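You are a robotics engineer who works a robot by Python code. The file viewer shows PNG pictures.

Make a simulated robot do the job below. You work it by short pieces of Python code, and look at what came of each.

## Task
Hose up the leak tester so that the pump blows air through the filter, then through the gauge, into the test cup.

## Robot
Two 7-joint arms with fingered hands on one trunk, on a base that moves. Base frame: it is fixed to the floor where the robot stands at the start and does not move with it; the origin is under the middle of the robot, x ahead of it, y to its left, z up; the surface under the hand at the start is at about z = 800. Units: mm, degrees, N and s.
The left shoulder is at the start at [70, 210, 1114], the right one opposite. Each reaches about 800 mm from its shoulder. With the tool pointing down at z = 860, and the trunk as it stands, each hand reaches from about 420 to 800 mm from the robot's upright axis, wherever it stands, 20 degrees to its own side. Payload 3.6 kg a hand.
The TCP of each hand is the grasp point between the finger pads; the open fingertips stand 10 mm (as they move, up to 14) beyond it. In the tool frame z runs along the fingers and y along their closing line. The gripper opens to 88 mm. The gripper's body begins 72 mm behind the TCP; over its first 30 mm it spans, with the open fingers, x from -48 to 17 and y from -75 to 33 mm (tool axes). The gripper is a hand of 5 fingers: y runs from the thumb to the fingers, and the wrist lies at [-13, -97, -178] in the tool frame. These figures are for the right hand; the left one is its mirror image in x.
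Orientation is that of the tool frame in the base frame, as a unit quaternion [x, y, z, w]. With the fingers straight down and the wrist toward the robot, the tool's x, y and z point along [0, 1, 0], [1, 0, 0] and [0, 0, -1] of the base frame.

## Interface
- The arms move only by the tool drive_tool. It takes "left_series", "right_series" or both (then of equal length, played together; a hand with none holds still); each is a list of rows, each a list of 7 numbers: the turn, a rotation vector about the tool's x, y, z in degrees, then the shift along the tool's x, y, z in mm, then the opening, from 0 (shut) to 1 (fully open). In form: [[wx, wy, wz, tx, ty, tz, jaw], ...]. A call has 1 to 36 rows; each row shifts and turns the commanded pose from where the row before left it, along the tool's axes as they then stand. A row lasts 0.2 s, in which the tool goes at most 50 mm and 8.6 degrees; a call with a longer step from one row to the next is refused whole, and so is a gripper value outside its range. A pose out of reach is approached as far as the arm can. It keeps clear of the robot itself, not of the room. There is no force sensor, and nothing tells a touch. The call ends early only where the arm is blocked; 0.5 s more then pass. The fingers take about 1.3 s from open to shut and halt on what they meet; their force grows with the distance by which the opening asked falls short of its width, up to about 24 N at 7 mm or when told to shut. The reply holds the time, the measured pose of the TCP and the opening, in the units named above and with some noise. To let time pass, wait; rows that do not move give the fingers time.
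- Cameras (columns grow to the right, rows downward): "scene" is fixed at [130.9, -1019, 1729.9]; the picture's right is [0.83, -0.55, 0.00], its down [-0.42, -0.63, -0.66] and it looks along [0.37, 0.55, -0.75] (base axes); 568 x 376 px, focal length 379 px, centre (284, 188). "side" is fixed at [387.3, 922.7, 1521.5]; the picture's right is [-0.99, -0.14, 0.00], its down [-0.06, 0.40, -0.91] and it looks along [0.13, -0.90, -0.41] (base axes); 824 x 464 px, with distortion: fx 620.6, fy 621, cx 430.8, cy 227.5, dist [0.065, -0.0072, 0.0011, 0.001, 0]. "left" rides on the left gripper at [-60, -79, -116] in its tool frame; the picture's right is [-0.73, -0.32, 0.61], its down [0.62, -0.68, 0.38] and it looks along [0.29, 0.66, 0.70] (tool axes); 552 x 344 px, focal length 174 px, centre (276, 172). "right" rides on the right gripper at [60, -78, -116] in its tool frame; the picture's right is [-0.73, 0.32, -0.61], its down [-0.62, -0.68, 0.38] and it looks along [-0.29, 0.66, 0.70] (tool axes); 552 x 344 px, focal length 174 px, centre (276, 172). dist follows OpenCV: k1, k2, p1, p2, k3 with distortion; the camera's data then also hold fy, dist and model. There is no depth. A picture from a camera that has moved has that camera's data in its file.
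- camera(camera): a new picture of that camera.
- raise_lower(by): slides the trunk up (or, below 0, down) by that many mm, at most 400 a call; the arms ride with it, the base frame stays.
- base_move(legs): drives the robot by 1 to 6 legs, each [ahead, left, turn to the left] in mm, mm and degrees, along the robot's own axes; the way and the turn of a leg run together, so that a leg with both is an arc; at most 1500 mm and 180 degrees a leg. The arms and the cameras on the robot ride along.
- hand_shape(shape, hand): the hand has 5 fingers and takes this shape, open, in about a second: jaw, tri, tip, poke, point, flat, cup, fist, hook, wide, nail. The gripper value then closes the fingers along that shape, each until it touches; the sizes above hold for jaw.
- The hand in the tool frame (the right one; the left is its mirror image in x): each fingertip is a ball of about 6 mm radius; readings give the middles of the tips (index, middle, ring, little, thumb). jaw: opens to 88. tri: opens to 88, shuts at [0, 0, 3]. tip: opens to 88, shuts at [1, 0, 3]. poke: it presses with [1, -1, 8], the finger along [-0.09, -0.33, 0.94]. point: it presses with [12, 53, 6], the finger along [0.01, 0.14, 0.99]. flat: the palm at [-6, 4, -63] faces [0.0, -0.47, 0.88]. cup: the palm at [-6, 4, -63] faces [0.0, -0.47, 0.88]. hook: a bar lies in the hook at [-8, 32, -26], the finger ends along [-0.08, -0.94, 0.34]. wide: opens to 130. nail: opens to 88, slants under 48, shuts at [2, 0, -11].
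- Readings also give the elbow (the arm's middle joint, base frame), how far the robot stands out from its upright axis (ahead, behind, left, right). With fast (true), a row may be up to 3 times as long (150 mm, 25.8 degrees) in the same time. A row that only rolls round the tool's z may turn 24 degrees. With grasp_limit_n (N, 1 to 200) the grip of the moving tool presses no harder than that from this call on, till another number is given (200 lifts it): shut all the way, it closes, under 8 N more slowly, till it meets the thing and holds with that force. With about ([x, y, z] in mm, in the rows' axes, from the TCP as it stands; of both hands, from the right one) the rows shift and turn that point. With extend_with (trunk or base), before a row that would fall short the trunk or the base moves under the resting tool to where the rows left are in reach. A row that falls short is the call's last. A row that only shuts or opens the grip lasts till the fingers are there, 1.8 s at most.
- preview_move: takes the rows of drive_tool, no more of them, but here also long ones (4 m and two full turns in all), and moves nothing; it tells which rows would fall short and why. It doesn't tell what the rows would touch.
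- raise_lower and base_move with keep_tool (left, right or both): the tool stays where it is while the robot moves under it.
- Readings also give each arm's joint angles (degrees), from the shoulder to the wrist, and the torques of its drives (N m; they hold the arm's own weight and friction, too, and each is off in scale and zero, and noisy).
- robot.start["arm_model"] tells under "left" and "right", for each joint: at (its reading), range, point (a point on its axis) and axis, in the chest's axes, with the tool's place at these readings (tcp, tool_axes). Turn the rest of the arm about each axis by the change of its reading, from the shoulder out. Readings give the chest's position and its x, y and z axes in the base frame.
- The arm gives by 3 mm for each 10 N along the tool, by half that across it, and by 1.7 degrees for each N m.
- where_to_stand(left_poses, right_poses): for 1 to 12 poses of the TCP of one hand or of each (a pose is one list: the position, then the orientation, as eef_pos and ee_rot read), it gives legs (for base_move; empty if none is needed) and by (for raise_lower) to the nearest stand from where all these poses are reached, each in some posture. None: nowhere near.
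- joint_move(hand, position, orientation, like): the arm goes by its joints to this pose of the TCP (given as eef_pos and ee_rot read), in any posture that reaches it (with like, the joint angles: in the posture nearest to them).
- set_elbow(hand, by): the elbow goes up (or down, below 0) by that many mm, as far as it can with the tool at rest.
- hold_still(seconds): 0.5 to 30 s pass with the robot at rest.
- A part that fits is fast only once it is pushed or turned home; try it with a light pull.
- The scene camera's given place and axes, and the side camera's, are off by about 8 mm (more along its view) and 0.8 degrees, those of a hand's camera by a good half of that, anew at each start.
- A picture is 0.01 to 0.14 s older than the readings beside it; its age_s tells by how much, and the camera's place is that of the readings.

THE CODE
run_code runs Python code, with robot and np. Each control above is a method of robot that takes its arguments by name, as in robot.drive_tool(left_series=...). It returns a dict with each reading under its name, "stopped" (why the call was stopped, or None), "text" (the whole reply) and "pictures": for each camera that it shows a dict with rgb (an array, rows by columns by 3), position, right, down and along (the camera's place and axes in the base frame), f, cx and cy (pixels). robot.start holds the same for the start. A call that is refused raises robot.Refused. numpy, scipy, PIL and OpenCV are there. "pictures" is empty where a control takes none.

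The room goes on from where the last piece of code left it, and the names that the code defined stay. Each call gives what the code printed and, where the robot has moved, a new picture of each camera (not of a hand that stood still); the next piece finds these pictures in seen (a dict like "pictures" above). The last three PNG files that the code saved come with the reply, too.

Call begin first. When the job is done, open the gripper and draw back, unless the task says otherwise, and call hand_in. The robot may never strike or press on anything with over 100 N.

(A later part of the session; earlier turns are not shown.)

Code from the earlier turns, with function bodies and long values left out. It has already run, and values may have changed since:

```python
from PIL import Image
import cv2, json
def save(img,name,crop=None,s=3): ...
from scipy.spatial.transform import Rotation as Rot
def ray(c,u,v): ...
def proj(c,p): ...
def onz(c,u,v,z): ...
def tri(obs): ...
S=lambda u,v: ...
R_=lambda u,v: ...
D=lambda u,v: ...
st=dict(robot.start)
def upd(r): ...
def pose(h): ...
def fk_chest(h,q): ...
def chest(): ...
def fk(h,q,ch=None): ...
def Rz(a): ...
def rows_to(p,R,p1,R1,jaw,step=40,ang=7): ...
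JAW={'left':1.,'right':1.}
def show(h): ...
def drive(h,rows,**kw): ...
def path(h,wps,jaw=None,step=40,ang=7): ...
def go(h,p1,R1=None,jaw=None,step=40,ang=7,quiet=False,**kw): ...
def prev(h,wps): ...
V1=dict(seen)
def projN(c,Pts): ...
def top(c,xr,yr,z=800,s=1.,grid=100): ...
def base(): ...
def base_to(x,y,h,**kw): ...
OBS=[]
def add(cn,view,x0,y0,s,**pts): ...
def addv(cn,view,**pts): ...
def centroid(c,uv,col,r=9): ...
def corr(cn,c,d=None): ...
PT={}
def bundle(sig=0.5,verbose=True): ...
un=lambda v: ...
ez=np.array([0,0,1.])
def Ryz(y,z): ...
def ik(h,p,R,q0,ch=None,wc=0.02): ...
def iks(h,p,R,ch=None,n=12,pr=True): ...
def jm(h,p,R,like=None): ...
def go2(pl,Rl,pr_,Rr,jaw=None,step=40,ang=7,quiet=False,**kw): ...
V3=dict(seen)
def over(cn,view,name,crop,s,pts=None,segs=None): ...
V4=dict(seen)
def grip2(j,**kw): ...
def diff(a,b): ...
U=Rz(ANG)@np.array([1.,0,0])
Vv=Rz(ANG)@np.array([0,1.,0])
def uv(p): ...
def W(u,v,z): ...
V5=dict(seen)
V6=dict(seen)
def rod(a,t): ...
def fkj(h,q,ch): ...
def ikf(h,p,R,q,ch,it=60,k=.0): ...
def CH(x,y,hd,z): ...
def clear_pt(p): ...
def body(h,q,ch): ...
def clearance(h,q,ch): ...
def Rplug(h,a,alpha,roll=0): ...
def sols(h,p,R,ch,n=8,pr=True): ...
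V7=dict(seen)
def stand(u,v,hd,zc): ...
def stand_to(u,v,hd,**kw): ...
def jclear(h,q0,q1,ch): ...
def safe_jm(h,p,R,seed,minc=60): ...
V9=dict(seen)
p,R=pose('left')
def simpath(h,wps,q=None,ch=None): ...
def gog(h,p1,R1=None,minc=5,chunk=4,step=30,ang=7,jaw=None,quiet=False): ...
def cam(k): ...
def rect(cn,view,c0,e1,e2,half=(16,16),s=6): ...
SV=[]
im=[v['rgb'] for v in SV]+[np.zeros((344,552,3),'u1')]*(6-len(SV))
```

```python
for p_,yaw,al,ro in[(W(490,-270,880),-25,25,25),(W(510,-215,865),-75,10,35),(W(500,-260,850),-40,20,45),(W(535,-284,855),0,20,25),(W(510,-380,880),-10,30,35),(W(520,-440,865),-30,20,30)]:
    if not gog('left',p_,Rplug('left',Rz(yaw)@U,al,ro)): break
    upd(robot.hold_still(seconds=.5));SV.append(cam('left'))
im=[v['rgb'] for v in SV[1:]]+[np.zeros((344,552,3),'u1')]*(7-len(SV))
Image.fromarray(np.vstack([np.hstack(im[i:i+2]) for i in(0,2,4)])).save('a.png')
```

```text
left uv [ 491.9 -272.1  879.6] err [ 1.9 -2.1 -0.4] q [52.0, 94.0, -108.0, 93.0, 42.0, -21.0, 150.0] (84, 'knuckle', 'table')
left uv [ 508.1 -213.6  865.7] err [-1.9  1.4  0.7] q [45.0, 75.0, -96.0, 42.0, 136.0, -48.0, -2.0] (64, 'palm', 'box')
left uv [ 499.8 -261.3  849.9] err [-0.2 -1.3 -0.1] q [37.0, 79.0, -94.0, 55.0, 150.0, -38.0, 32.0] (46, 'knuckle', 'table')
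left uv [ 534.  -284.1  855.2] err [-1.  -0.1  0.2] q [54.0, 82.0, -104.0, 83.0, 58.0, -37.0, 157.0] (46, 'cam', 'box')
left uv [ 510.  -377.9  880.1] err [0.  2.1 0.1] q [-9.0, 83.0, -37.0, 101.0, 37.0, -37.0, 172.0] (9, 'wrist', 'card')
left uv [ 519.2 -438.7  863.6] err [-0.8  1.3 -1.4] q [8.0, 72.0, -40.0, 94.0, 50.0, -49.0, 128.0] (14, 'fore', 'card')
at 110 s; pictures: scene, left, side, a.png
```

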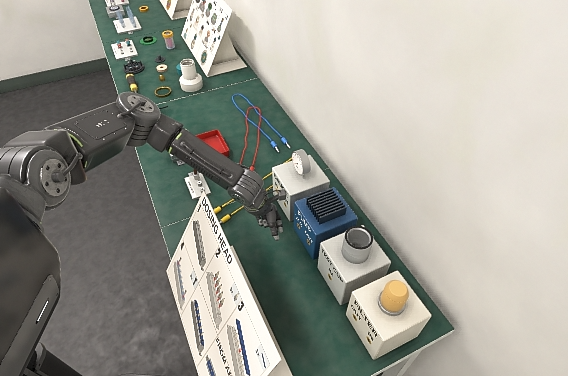

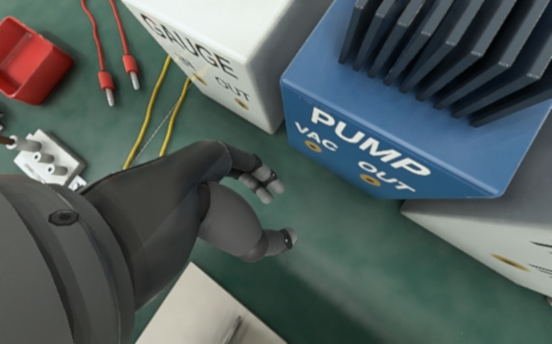

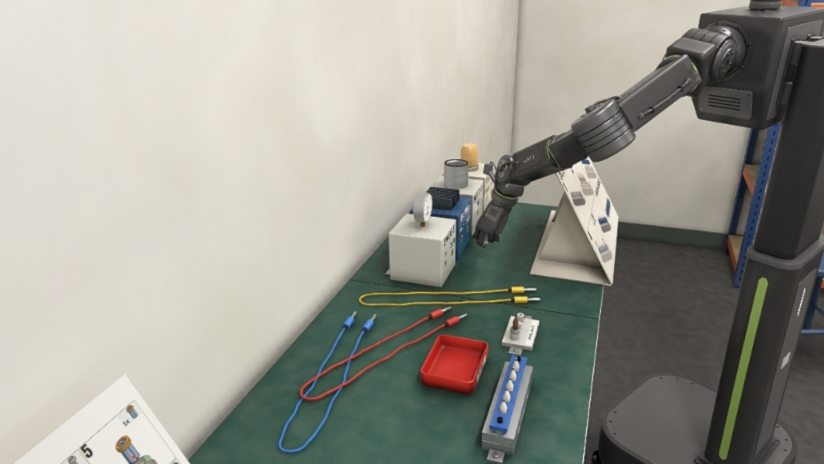

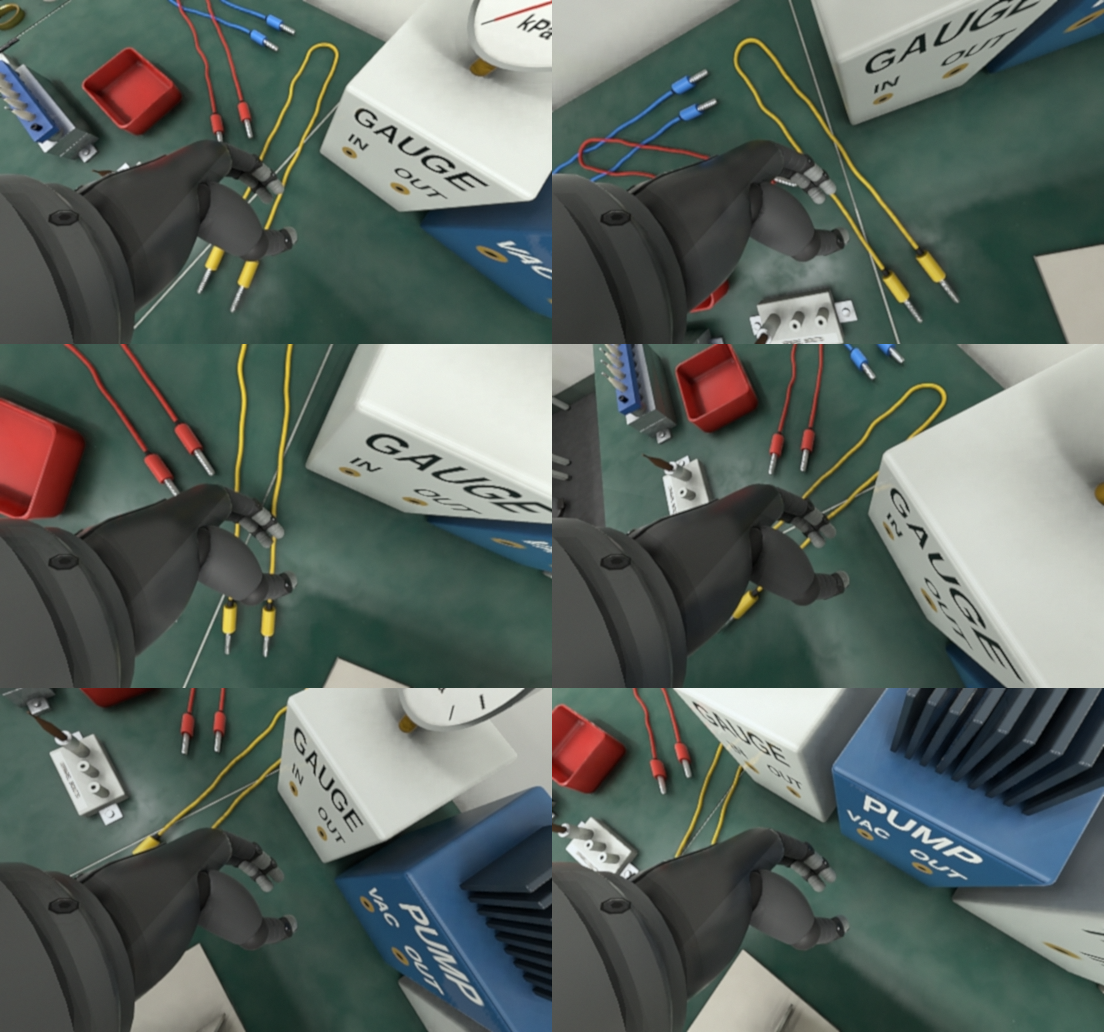

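```python
upd(robot.set_elbow(hand='left',by=100));show('left');print(clearance('left',st['left_joint angles'],chest()))
save(diff(cam('scene'),V7['scene']),'b.png',(130,170,330,376),3)
PORTS=['gIN','gOUT','pVAC','pOUT','cup','fOUT','fIN']
def findport(cn,view,n,p0=None,it=3):
    c=corr(cn,view);p=np.array(PT[n] if p0 is None else p0)
    d=un(c['position']-p)
    if d@-U<.13 or (p-c['position'])@c['along']<20: return None
    q=proj(c,p);H,Wd=c['rgb'].shape[:2]
    if not(12<q[0]<Wd-12 and 12<q[1]<H-12): return None
    for i in range(it):
        im,A_,B_=rect(cn,view,p,-Vv,-ez);f=im.astype(float);r=np.hypot(A_,B_)
        bg=np.median(f[(r>12)&(r<15)&(B_>-6)],0)
        ringc=np.median(f[(r>4.5)&(r<6.5)],0);dv=ringc-bg
        m=np.clip((f-bg)@dv/(dv@dv),0,1);m=np.clip((m-.25)*2,0,1)
        if i>0: m[r<4.5]=1
        m[r>(13 if i==0 else 11.5)]=0
        if m.sum()<1: return None
        p=p+(m*A_).sum()/m.sum()*-Vv+(m*B_).sum()/m.sum()*-ez
    im,_,_=rect(cn,view,p,-Vv,-ez);rad=np.sqrt(m.sum()/36/np.pi)
    brass=ringc[0]-ringc[2]
    cv2.circle(im,(96,96),int(rad*6),(255,0,255),1);cv2.drawMarker(im,(96,96),(255,0,255),0,8,1)
    return p,proj(c,p),rad,brass,im,np.linalg.norm(c['position']-p)
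tiles=[];CAND=[]
VIEWS=[('left',v) for v in SV]+[('left',V3['left']),('left',V4['left']),('left',V5['left']),('left',V6['left']),('right',V3['right']),('right',V4['right']),('right',V5['right']),('right',V6['right'])]
for i,(cn,v) in enumerate(VIEWS):
    for n in PORTS:
        r=findport(cn,v,n)
        if r and r[3]>15 and r[5]<420:
            im=r[4];cv2.putText(im,f'{len(CAND)} v{i} {n} r{r[2]:.1f}',(2,12),0,.45,(255,0,0),1);tiles.append(im);CAND.append((cn,v,n,r));print(len(CAND)-1,i,n,uv(r[0]),round(r[2],1),round(r[5]))
def mosaic(tiles,k,name):
    tiles=tiles+[np.zeros_like(tiles[0])]*(-len(tiles)%k);Image.fromarray(np.vstack([np.hstack(tiles[i:i+k]) for i in range(0,len(tiles),k)])).save(name)
mosaic(tiles,8,'a.png')
```

```text
left p [ 445.8 -513.6  863.4] x [-0.84, 0.46, -0.3] z [-0.03, -0.58, -0.81] open 32.3 q [90.9, 69.9, -145.7, 94.0, 52.9, -27.9, 154.4] elbow [291.6, -335.0, 1292.7] stop None
(35, 'fore', 'card')
0 0 gIN [ 586.4 -284.9  852.4] 8.5 255
1 0 gOUT [ 586.9 -344.3  851.6] 8.6 261
2 1 gIN [ 586.4 -285.5  852.6] 8.5 202
3 1 gOUT [ 586.9 -345.   851.6] 8.6 212
4 1 pVAC [ 587.3 -433.3  850.5] 9.5 253
5 2 gIN [ 586.4 -286.2  850.4] 8.6 175
6 2 gOUT [ 586.9 -347.1  849. ] 8.7 198
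7 2 pVAC [ 587.3 -437.6  847.4] 9.4 256
8 3 gIN [ 586.4 -285.1  851.3] 8.5 156
9 3 gOUT [ 586.9 -345.2  849.7] 8.4 184
10 3 pVAC [ 587.3 -434.3  849. ] 9.5 247
11 4 gIN [ 586.4 -286.5  854.2] 8.2 155
12 4 gOUT [ 586.9 -345.6  851.8] 8.3 165
13 5 gIN [ 586.4 -287.3  852.8] 8.4 210
14 5 gOUT [ 586.9 -346.1  851.9] 8.5 197
15 5 pVAC [ 587.3 -433.7  851. ] 9.5 210
16 5 pOUT [ 586.  -491.5  853.7] 9.6 233
17 6 gIN [ 586.4 -288.7  851.7] 8.3 235
18 6 gOUT [ 586.9 -346.7  850.4] 8.3 202
19 6 pVAC [ 587.3 -434.6  848.9] 9.9 176
20 6 pOUT [ 586.  -494.1  852.7] 9.6 177
21 6 cup [ 586.5 -612.5  851. ] 8.5 238
22 7 gIN [ 586.4 -285.4  849.9] 8.5 297
23 7 gOUT [ 586.9 -345.5  849.5] 8.3 313
24 7 pVAC [ 587.3 -433.9  849.4] 10.1 353
25 7 pOUT [ 586.  -492.2  851.1] 10.0 387
26 8 gIN [ 586.4 -285.6  851.7] 8.5 292
27 8 gOUT [ 586.9 -345.2  851.3] 8.4 294
28 8 pVAC [ 587.3 -432.9  851.3] 10.0 317
29 8 pOUT [ 586.  -491.4  852.8] 10.0 343
30 9 gIN [ 586.4 -286.9  850.9] 8.6 395
31 9 gOUT [ 586.9 -346.9  850.6] 8.6 397
32 9 pVAC [ 587.3 -435.1  850.4] 9.8 416
33 10 gIN [ 586.4 -286.4  849.1] 8.5 383
34 10 gOUT [ 586.9 -346.5  848.8] 8.6 396
35 11 fOUT [ 585.7 -730.5  849.2] 8.3 349
36 11 fIN [ 586.3 -790.   848.4] 8.5 317
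code31:15: RuntimeWarning: invalid value encountered in divide
  m=np.clip((f-bg)@dv/(dv@dv),0,1);m=np.clip((m-.25)*2,0,1)
Traceback (most recent call last):
  File "code31", line 28, in <module>
    r=findport(cn,v,n)
  File "code31", line 22, in findport
    cv2.circle(im,(96,96),int(rad*6),(255,0,255),1);cv2.drawMarker(im,(96,96),(255,0,255),0,8,1)
                          ~~~^^^^^^^
ValueError: cannot convert float NaN to integer
at 112 s; pictures: scene, side, b.png
```

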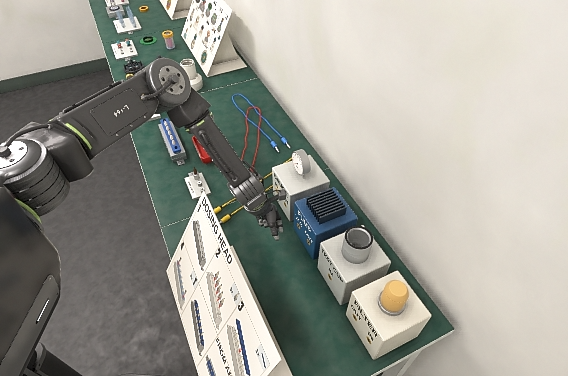

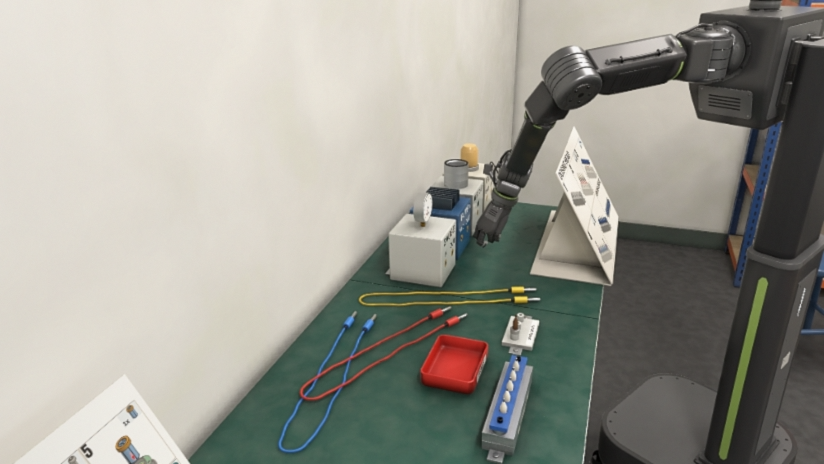

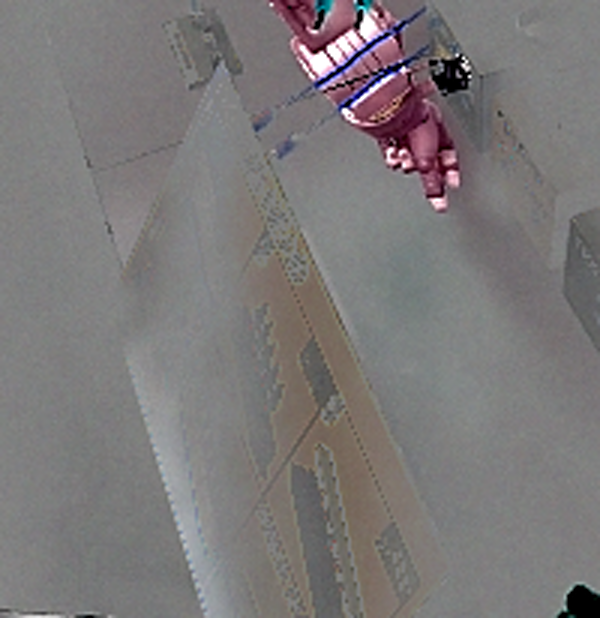

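```python
import warnings;warnings.filterwarnings('ignore')
_fp=findport
def findport(*a,**k):
    try: return _fp(*a,**k)
    except ValueError: return None
def colmask(a,col):
    w=a.astype(float);s=w.sum(-1)+30
    return {'r':(w[...,0]-w[...,1:].max(-1)),'b':(w[...,2]-w[...,:2].max(-1)),'y':(w[...,:2].min(-1)-w[...,2])}[col]
tiles=[];CAND=[]
for i,(cn,v) in enumerate(VIEWS):
    for n in PORTS:
        r=findport(cn,v,n)
        if r and r[3]>15 and r[5]<470 and np.linalg.norm(r[0]-PT[n])<7 and 7.5<r[2]<10.6:
            im=r[4];cv2.putText(im,f'{len(CAND)} v{i} {n} r{r[2]:.1f}',(2,12),0,.45,(255,0,0),1);tiles.append(im);CAND.append((cn,v,n,r))
mosaic(tiles,8,'a.png')
```

```text
Traceback (most recent call last):
  File "code32", line 16, in <module>
    mosaic(tiles,8,'a.png')
    ^^^^^^
NameError: name 'mosaic' is not defined
at 112 s; pictures: none, as the robot has not moved
```

```python
def mosaic(tiles,k,name):
    tiles=tiles+[np.zeros_like(tiles[0])]*(-len(tiles)%k);Image.fromarray(np.vstack([np.hstack(tiles[i:i+k]) for i in range(0,len(tiles),k)])).save(name)
mosaic(tiles,8,'a.png')
```

```text
at 112 s; pictures: a.png
```

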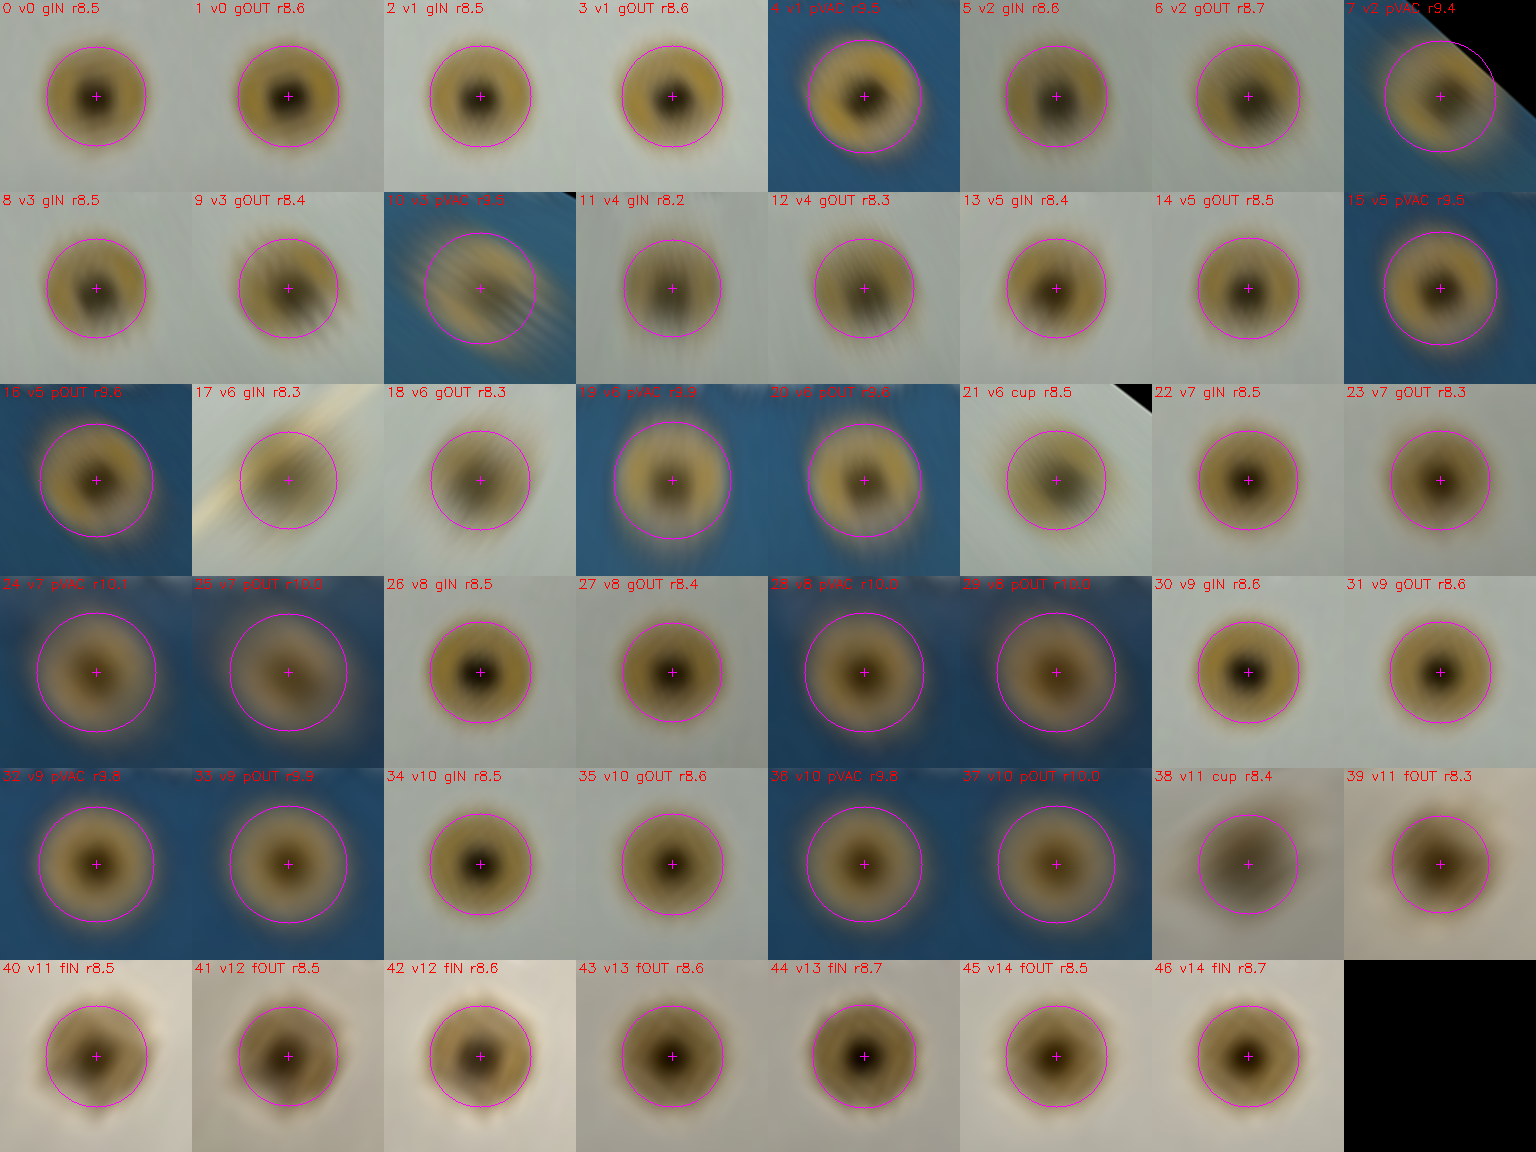

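```python
def setobs(cn,v,n,q):
    global OBS
    OBS=[o for o in OBS if not(o[1] is v and o[2]==n)];OBS.append((cn,v,n,float(q[0]),float(q[1])))
for i,(cn,v,n,r) in enumerate(CAND):
    if i not in(7,17): setobs(cn,v,n,r[1])
def findplug(cn,view,p,col,z=None):
    c=corr(cn,view);p=np.array(p,float)
    if (p-c['position'])@c['along']<20: return None
    q=proj(c,p);H,Wd=c['rgb'].shape[:2]
    if not(15<q[0]<Wd-15 and 15<q[1]<H-15): return None
    d=un(p-c['position']);e1=un(np.cross(d,ez) if abs(d[2])<.99 else U);e2=np.cross(d,e1)
    im,A_,B_=rect(cn,view,p,e1,e2,(32,32),3);m=colmask(im,col);pk=np.percentile(m[np.hypot(A_,B_)<8],70)
    if pk<30: return None
    mk=(m>pk*.4).astype('u1');k=cv2.getStructuringElement(cv2.MORPH_ELLIPSE,(27,27));mo=cv2.morphologyEx(mk,cv2.MORPH_OPEN,k)
    n,l=cv2.connectedComponents(mo)
    if l[96,96]==0: return None
    mo=(l==l[96,96]);mo=(cv2.dilate(mo.astype('u1'),np.ones((5,5)))&mk)>0
    pp=p+A_[mo].mean()*e1+B_[mo].mean()*e2
    cs,_=cv2.findContours(mo.astype('u1'),0,1);cv2.drawContours(im,cs,-1,(255,0,255),1)
    return pp,proj(c,pp),mo.sum()/9,im,np.linalg.norm(p-c['position'])
tiles=[];C2=[]
for i,(cn,v) in enumerate(VIEWS[:11]+[('left',V9['left']),('right',V1['right'])]):
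    for n in('y1','y2','r1','r2','b1','b2'):
        r=findplug(cn,v,PT[n],n[0])
        if r and r[4]<450:
            im=r[3];cv2.putText(im,f'{len(C2)} v{i} {n} {r[2]:.0f}',(2,12),0,.45,(255,255,255),1);tiles.append(im);C2.append((cn,v,n,r))
mosaic(tiles,8,'a.png')
```

```text
at 112 s; pictures: a.png
```

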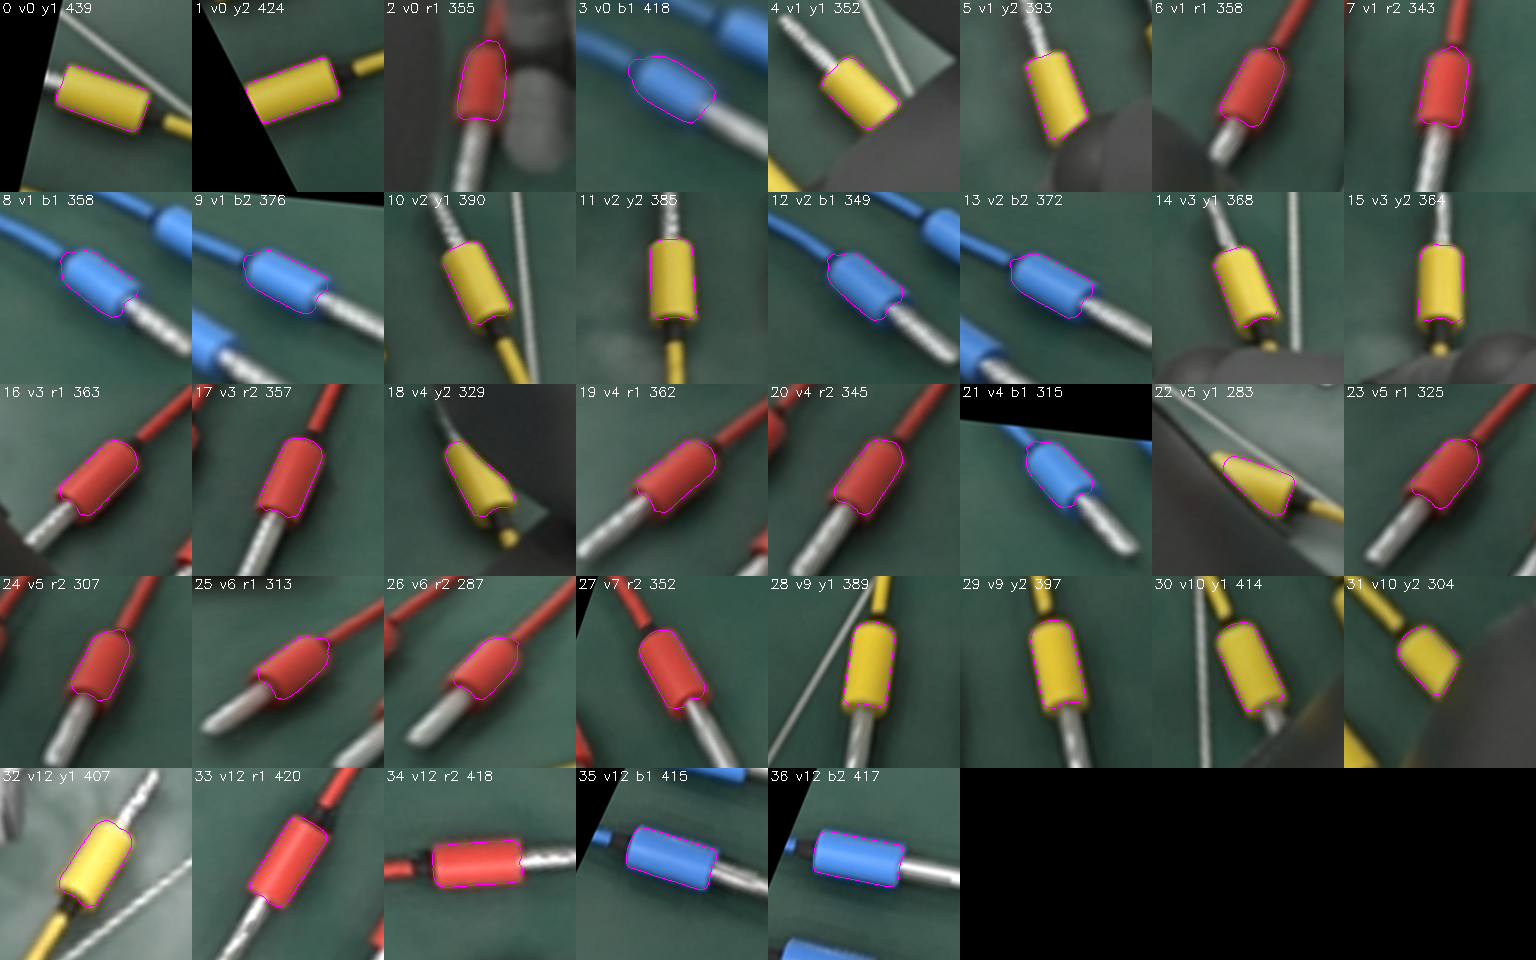

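```python
for i,(cn,v,n,r) in enumerate(C2):
    if i not in(1,2,4,5,18,22,31,3): setobs(cn,v,n,r[1])
bundle(0.4,False)
for k in PORTS+['y1','y2','r1','r2','b1','b2','gbl','gtl','gtr','ftl','ftr']: print(k,uv(PT[k]))
def topuv(cn,view,ur,vr,z,s,grid=None):
    c0=W((ur[0]+ur[1])/2,(vr[0]+vr[1])/2,z);im,_,_=rect(cn,view,c0,-Vv,-U,((vr[1]-vr[0])/2,(ur[1]-ur[0])/2),s)
    if grid:
        ov=im.copy()
        for u in range(int(np.ceil(ur[0]/grid)*grid),int(ur[1]),grid): r=int((ur[1]-u)*s);cv2.line(ov,(0,r),(im.shape[1],r),(255,0,255),1);[cv2.putText(x,str(u),(2,r-2),0,.4,(255,255,255),1) for x in(im,ov)]
        for v in range(int(np.ceil(vr[0]/grid)*grid),int(vr[1]),grid): k=int((vr[1]-v)*s);cv2.line(ov,(k,0),(k,im.shape[0]),(255,0,255),1);[cv2.putText(x,str(v),(k+2,12),0,.4,(255,255,255),1) for x in(im,ov)]
        im=cv2.addWeighted(im,.7,ov,.3,0)
    return im
z=PT['y2'][2]
mosaic([topuv('left',SV[2],(340,450),(-310,-200),z,6,10),topuv('left',SV[3],(340,450),(-310,-200),z,6,10),topuv('right',V1['right'],(470,580),(-190,-80),z,6,10),topuv('right',V1['right'],(650,760),(-110,0),z,6,10)],2,'a.png')
```

```text
scene [0.25, 1.07, -4.49, 0.12, 0.11, 0.97] +- [2.42, 2.59, 1.74, 0.13, 0.12, 0.12]
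side [5.72, -3.77, 1.86, 0.01, -0.03, 0.0] +- [2.82, 3.06, 3.2, 0.12, 0.1, 0.12]
left [0.5, -4.44, 2.11, 0.08, -0.13, -0.51] +- [0.37, 0.45, 0.37, 0.06, 0.07, 0.06]
right [-7.38, -4.67, -3.45, 0.22, 0.29, -0.38] +- [0.76, 0.69, 0.67, 0.08, 0.1, 0.08]
scene rms 0.50 [('gIN', 1.2)]
right rms 0.55 [('gtl', 1.0), ('gtr', 1.7)]
side rms 0.48 []
side rms 0.44 []
right rms 0.54 [('gtr', 1.1)]
left rms 0.52 []
right rms 0.52 [('bBR', 1.0)]
left rms 0.33 []
right rms 0.24 []
left rms 0.35 []
left rms 0.31 []
left rms 0.25 []
left rms 0.25 []
left rms 0.29 []
left rms 0.18 []
left rms 0.29 []
left rms 0.23 []
left rms 0.15 []
left rms 0.23 []
right rms 0.22 []
right rms 0.07 []
right rms 0.28 []
gIN [ 587.3 -285.4  849.8]
gOUT [ 587.4 -345.4  849.5]
pVAC [ 587.5 -433.8  849.4]
pOUT [ 587.4 -493.9  849.6]
cup [ 587.2 -612.1  850.2]
fOUT [ 586.7 -730.5  850.2]
fIN [ 587.2 -790.   849.9]
y1 [ 399.9 -244.   809.2]
y2 [ 414.3 -285.5  809.3]
r1 [ 523.5 -111.9  808.8]
r2 [ 564.2 -129.6  809.2]
b1 [684.3 -44.6 810.2]
b2 [727.7 -43.4 809.6]
gbl [ 587.8 -254.2  803.4]
gtl [ 588.8 -254.6  922.8]
gtr [ 589.8 -378.1  922.6]
ftl [ 589.5 -698.6  922.3]
ftr [ 587.8 -821.9  922.5]
at 112 s; pictures: a.png
```

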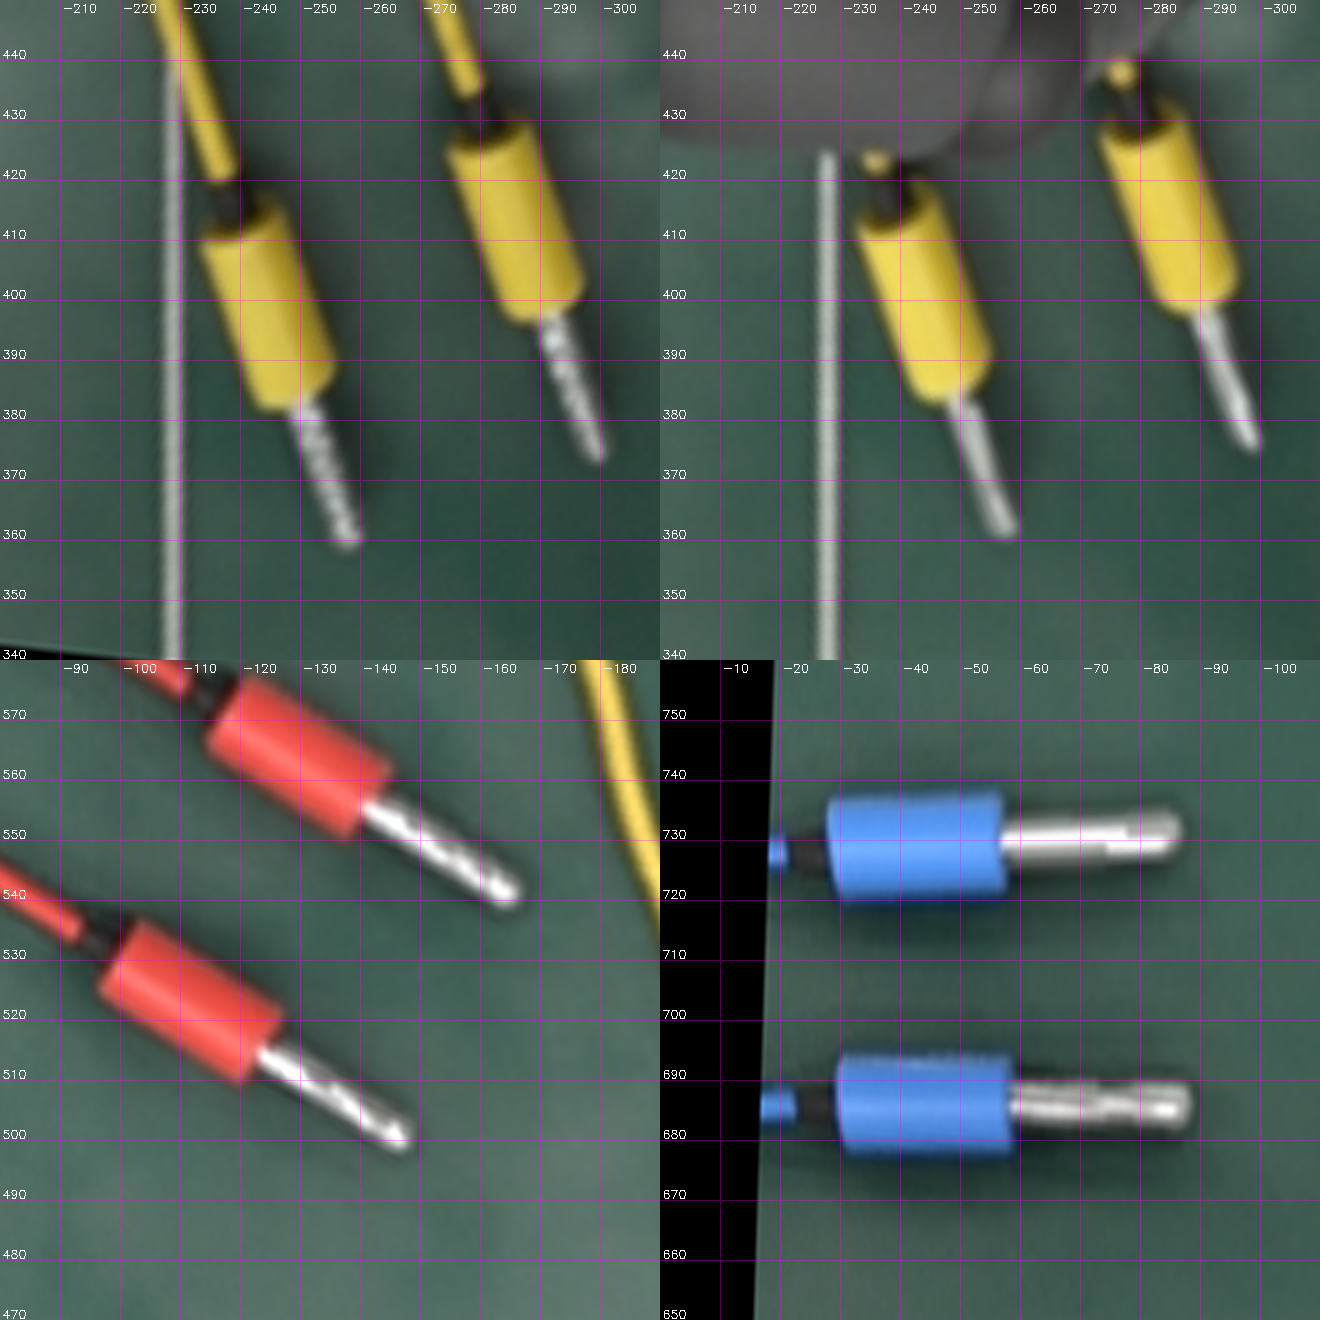

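```python
ZT=802.3
PV=dict(gIN=-285.4,gOUT=-345.4,pVAC=-433.8,pOUT=-493.9,cup=-612.1,fOUT=-730.3,fIN=-790.2)
PORT={k:W(587.3,v,849.8) for k,v in PV.items()}
AL=18
def adir(du,dv): return un(du*U+dv*Vv)
ay=adir(-.943,-.331)
ok=gog('left',W(510,-380,890),Rplug('left',Rz(-40)@U,AL,38))
if ok: stand_to(-70,-480,-30)
for p_,R_2 in[(W(480,-230,900),Rplug('left',Rz(-100)@U,AL,38)),(W(440,-260,900),Rplug('left',ay,AL,30)),(PT['y2']-3*ay+[0,0,55],Rplug('left',ay,AL,0))]:
    if not ok: break
    ok=gog('left',p_,R_2,minc=20)
```

```text
left uv [ 509.8 -379.9  888.6] err [-0.2  0.1 -1.4] q [95.0, 82.0, -143.0, 88.0, 96.0, -28.0, 92.0] (61, 'palm', 'box')
base [-140.8 -459.6  -38.9] None
stand [ -68.4 -475.8    0. ] -30.0
left uv [ 480.5 -229.5  900.9] err [0.5 0.5 0.9] q [79.0, 82.0, -122.0, 78.0, 118.0, -46.0, 12.0] (69, 'palm', 'box')
left uv [ 437.  -259.6  899.4] err [-3.   0.4 -0.6] q [76.0, 79.0, -115.0, 88.0, 109.0, -52.0, -34.0] (76, 'knuckle', 'box')
left uv [ 419.7 -283.5  863.6] err [ 2.6  1.  -0.7] q [55.0, 82.0, -109.0, 86.0, 160.0, -36.0, -90.0] (83, 'knuckle', 'table')
at 125 s; pictures: scene, right, left, side
```

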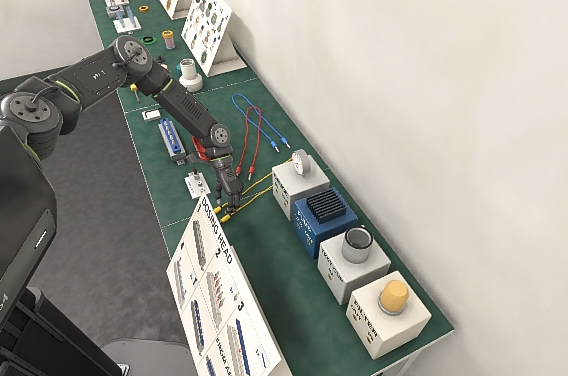

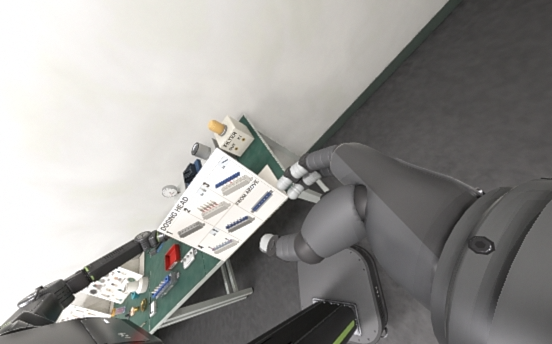

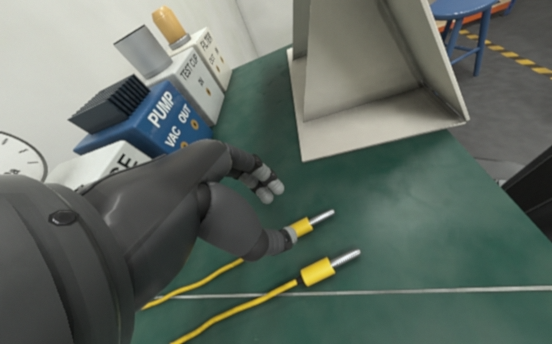

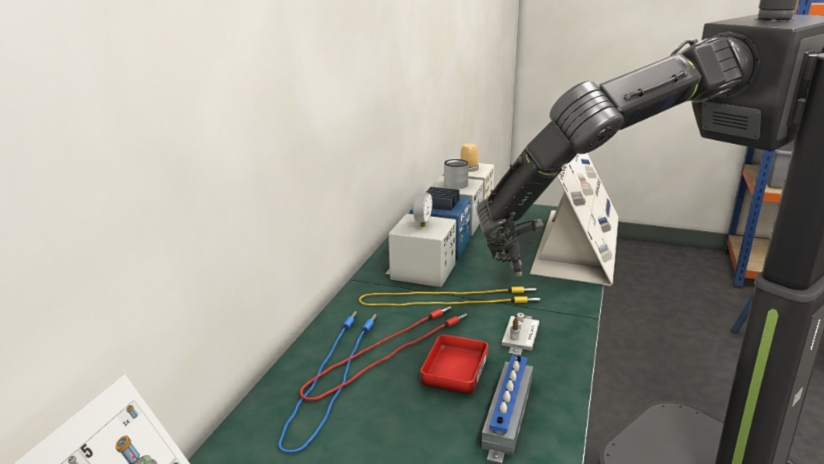

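```python
def settle(h,n=3):
    ps=[];Rs=[]
    for i in range(n):
        upd(robot.hold_still(seconds=.5));p,R=pose(h);ps.append(p);Rs.append(R)
    p=np.mean(ps,0);R=Rot.from_matrix(Rs).mean()
    st[h+'_eef_pos']=p.tolist();st[h+'_ee_rot']=R.as_quat().tolist();return p,R.as_matrix(),np.std(ps,0)
def fine(h,p1,R1,tol=.5,n=3,step=10,quiet=False):
    for i in range(n+1):
        p,R,sd=settle(h,2);e=p1-p;ea=np.degrees(np.linalg.norm(Rot.from_matrix(R.T@R1).as_rotvec()))
        if (np.linalg.norm(e)<tol and ea<.4) or i==n: break
        r=drive(h,path(h,[(p1,R1)],None,step,5))
        if r['stopped']: break
    if not quiet: print(h,'at',uv(p),'err',uv(-e),round(ea,2),'it',i,'q',np.round(st[h+'_joint angles']).tolist(),clearance(h,st[h+'_joint angles'],chest()))
def plugsegs(c,a,campos):
    a=un(a);s=un(np.cross(a,c-campos));S_=[]
    for x0,x1,r in((-14,14,7),(14,41,3)):
        for sg in(-1,1): S_.append((c+x0*a+sg*r*s,c+x1*a+sg*r*s))
    t=np.cross(a,s);th=np.linspace(0,2*np.pi,17)
    for x in(-14,14):
        P_=[c+x*a+7*(np.cos(k)*s+np.sin(k)*t) for k in th];S_+=list(zip(P_[:-1],P_[1:]))
    d=un(c+41*a-campos);t=un(np.cross(s,d));t=t*np.sign(t@a);P_=[c+41*a+3*(np.cos(k)*s+np.sin(k)*t) for k in np.linspace(0,np.pi,9)];S_+=list(zip(P_[:-1],P_[1:]))
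    return S_
def tips(h):
    p,R=pose(h);return {n:p+R@np.array(t) for n,t in zip('imrlt',st[h+'_fingertips']) if n in 'imt'}
def zoom(cn,view,ctr,name,half=45,s=10,plug=None,pts=None):
    c=corr(cn,view);q=proj(c,ctr).astype(int);H,Wd=c['rgb'].shape[:2];x0=int(np.clip(q[0]-half,0,Wd-2*half));y0=int(np.clip(q[1]-half,0,H-2*half))
    a=over(cn,view,name,(x0,y0,x0+2*half,y0+2*half),s,pts,plugsegs(*plug,c['position']) if plug else None);return a,(x0,y0,s)
Rg=Rplug('left',ay,AL,0);pg=PT['y2']-3*ay;pg[2]=814.3
fine('left',pg+[0,0,22],Rg)
print(st['left_fingertips'],{k:uv(v) for k,v in tips('left').items()})
v=cam('left');print(zoom('left',v,pg,'a.png',50,10,(PT['y2'],ay),tips('left'))[1])
```

```text
left at [ 416.7 -284.3  836.9] err [-0.4  0.1  0.6] 0.23 it 3 q [39.0, 79.0, -94.0, 81.0, 161.0, -36.0, -94.0] (56, 'knuckle', 'table')
[[-7.0, 22.8, 2.5], [6.8, 22.1, 3.0], [21.7, -6.5, -45.9], [31.2, -6.9, -51.6], [0.8, -22.3, 1.8]] {'i': array([ 417.1, -308.3,  836.6]), 'm': array([ 429.1, -303.4,  831.9]), 't': array([ 409.5, -263.2,  835. ])}
(235, 169, 10)
at 131 s; pictures: scene, left, side, a.png
```

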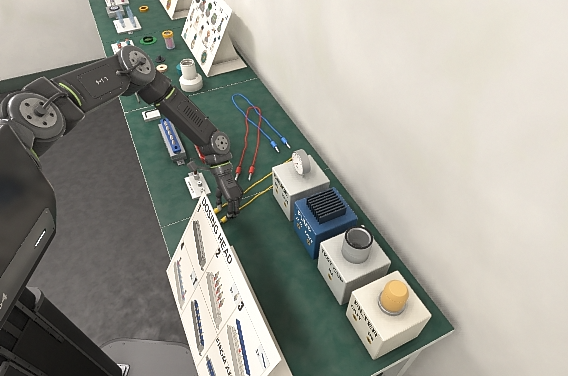

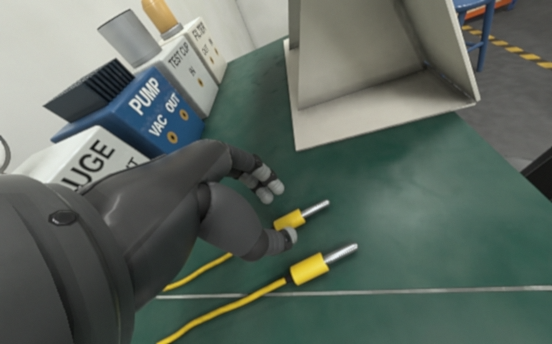

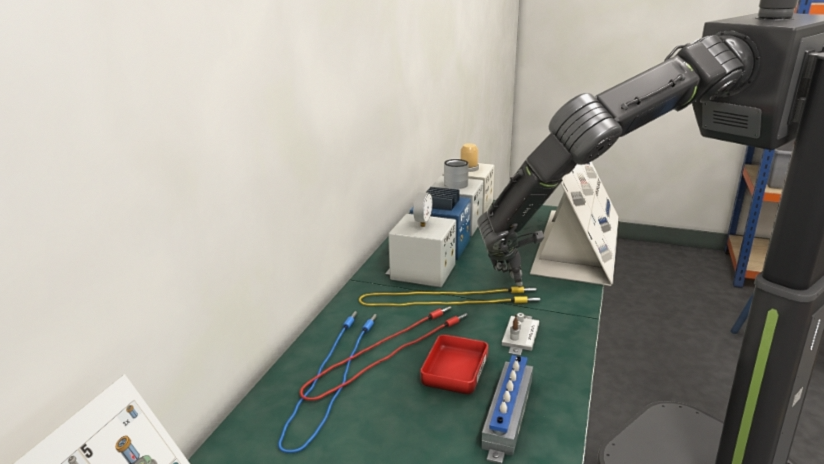

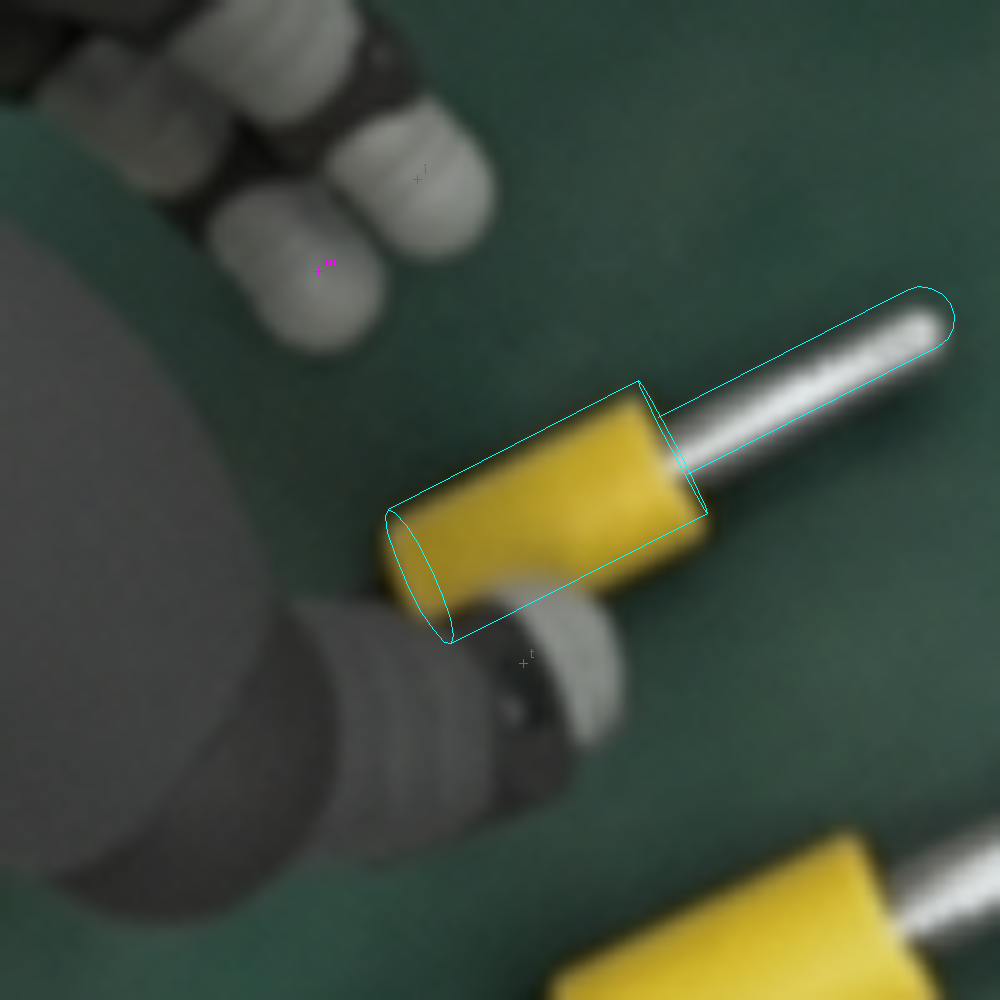

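```python
ZT=800.
c0=PT['y2'].copy();c0[2]=807.2
t1=zoom('left',v,pg,None,40,8,(c0,ay),tips('left'))[0]
t0=zoom('left',SV[2],c0,None,40,8,(c0,ay))[0]
pg=c0-3*ay;pg[2]=812.2
fine('left',pg,Rg,step=6)
print(st['left_joint torques'],{k:uv(v) for k,v in tips('left').items()})
t2=zoom('left',cam('left'),pg,None,40,8,(c0,ay),tips('left'))[0]
def grip(h,j,**kw):
    JAW[h]=j;r=drive(h,[[0,0,0,0,0,0,j]],**kw);return r
grip('left',.22);grip('left',0.)
settle('left',1);print(st['left_opening'],st['left_fingertips'],uv(pose('left')[0]))
t3=zoom('left',cam('left'),pg,None,40,8,(c0,ay),tips('left'))[0]
mosaic([t0,t1,t2,t3],2,'a.png')
```

```text
left at [ 416.5 -284.2  812. ] err [-0.6  0.3 -0.2] 0.29 it 3 q [24.0, 74.0, -77.0, 75.0, 156.0, -38.0, -92.0] (31, 'knuckle', 'table')
[3.55, 8.91, 4.41, -0.46, 0.04, -0.09, -0.04] {'i': array([ 417.1, -308.1,  811.7]), 'm': array([ 429.1, -303.1,  807. ]), 't': array([ 409.3, -263.1,  810.1])}
10.9 [[-5.8, 10.8, 2.4], [6.7, 11.2, 3.1], [21.2, -4.0, -52.4], [31.1, -5.6, -56.9], [-0.7, -8.7, 0.6]] [ 416.6 -284.2  812.5]
at 141 s; pictures: scene, left, side, a.png
```

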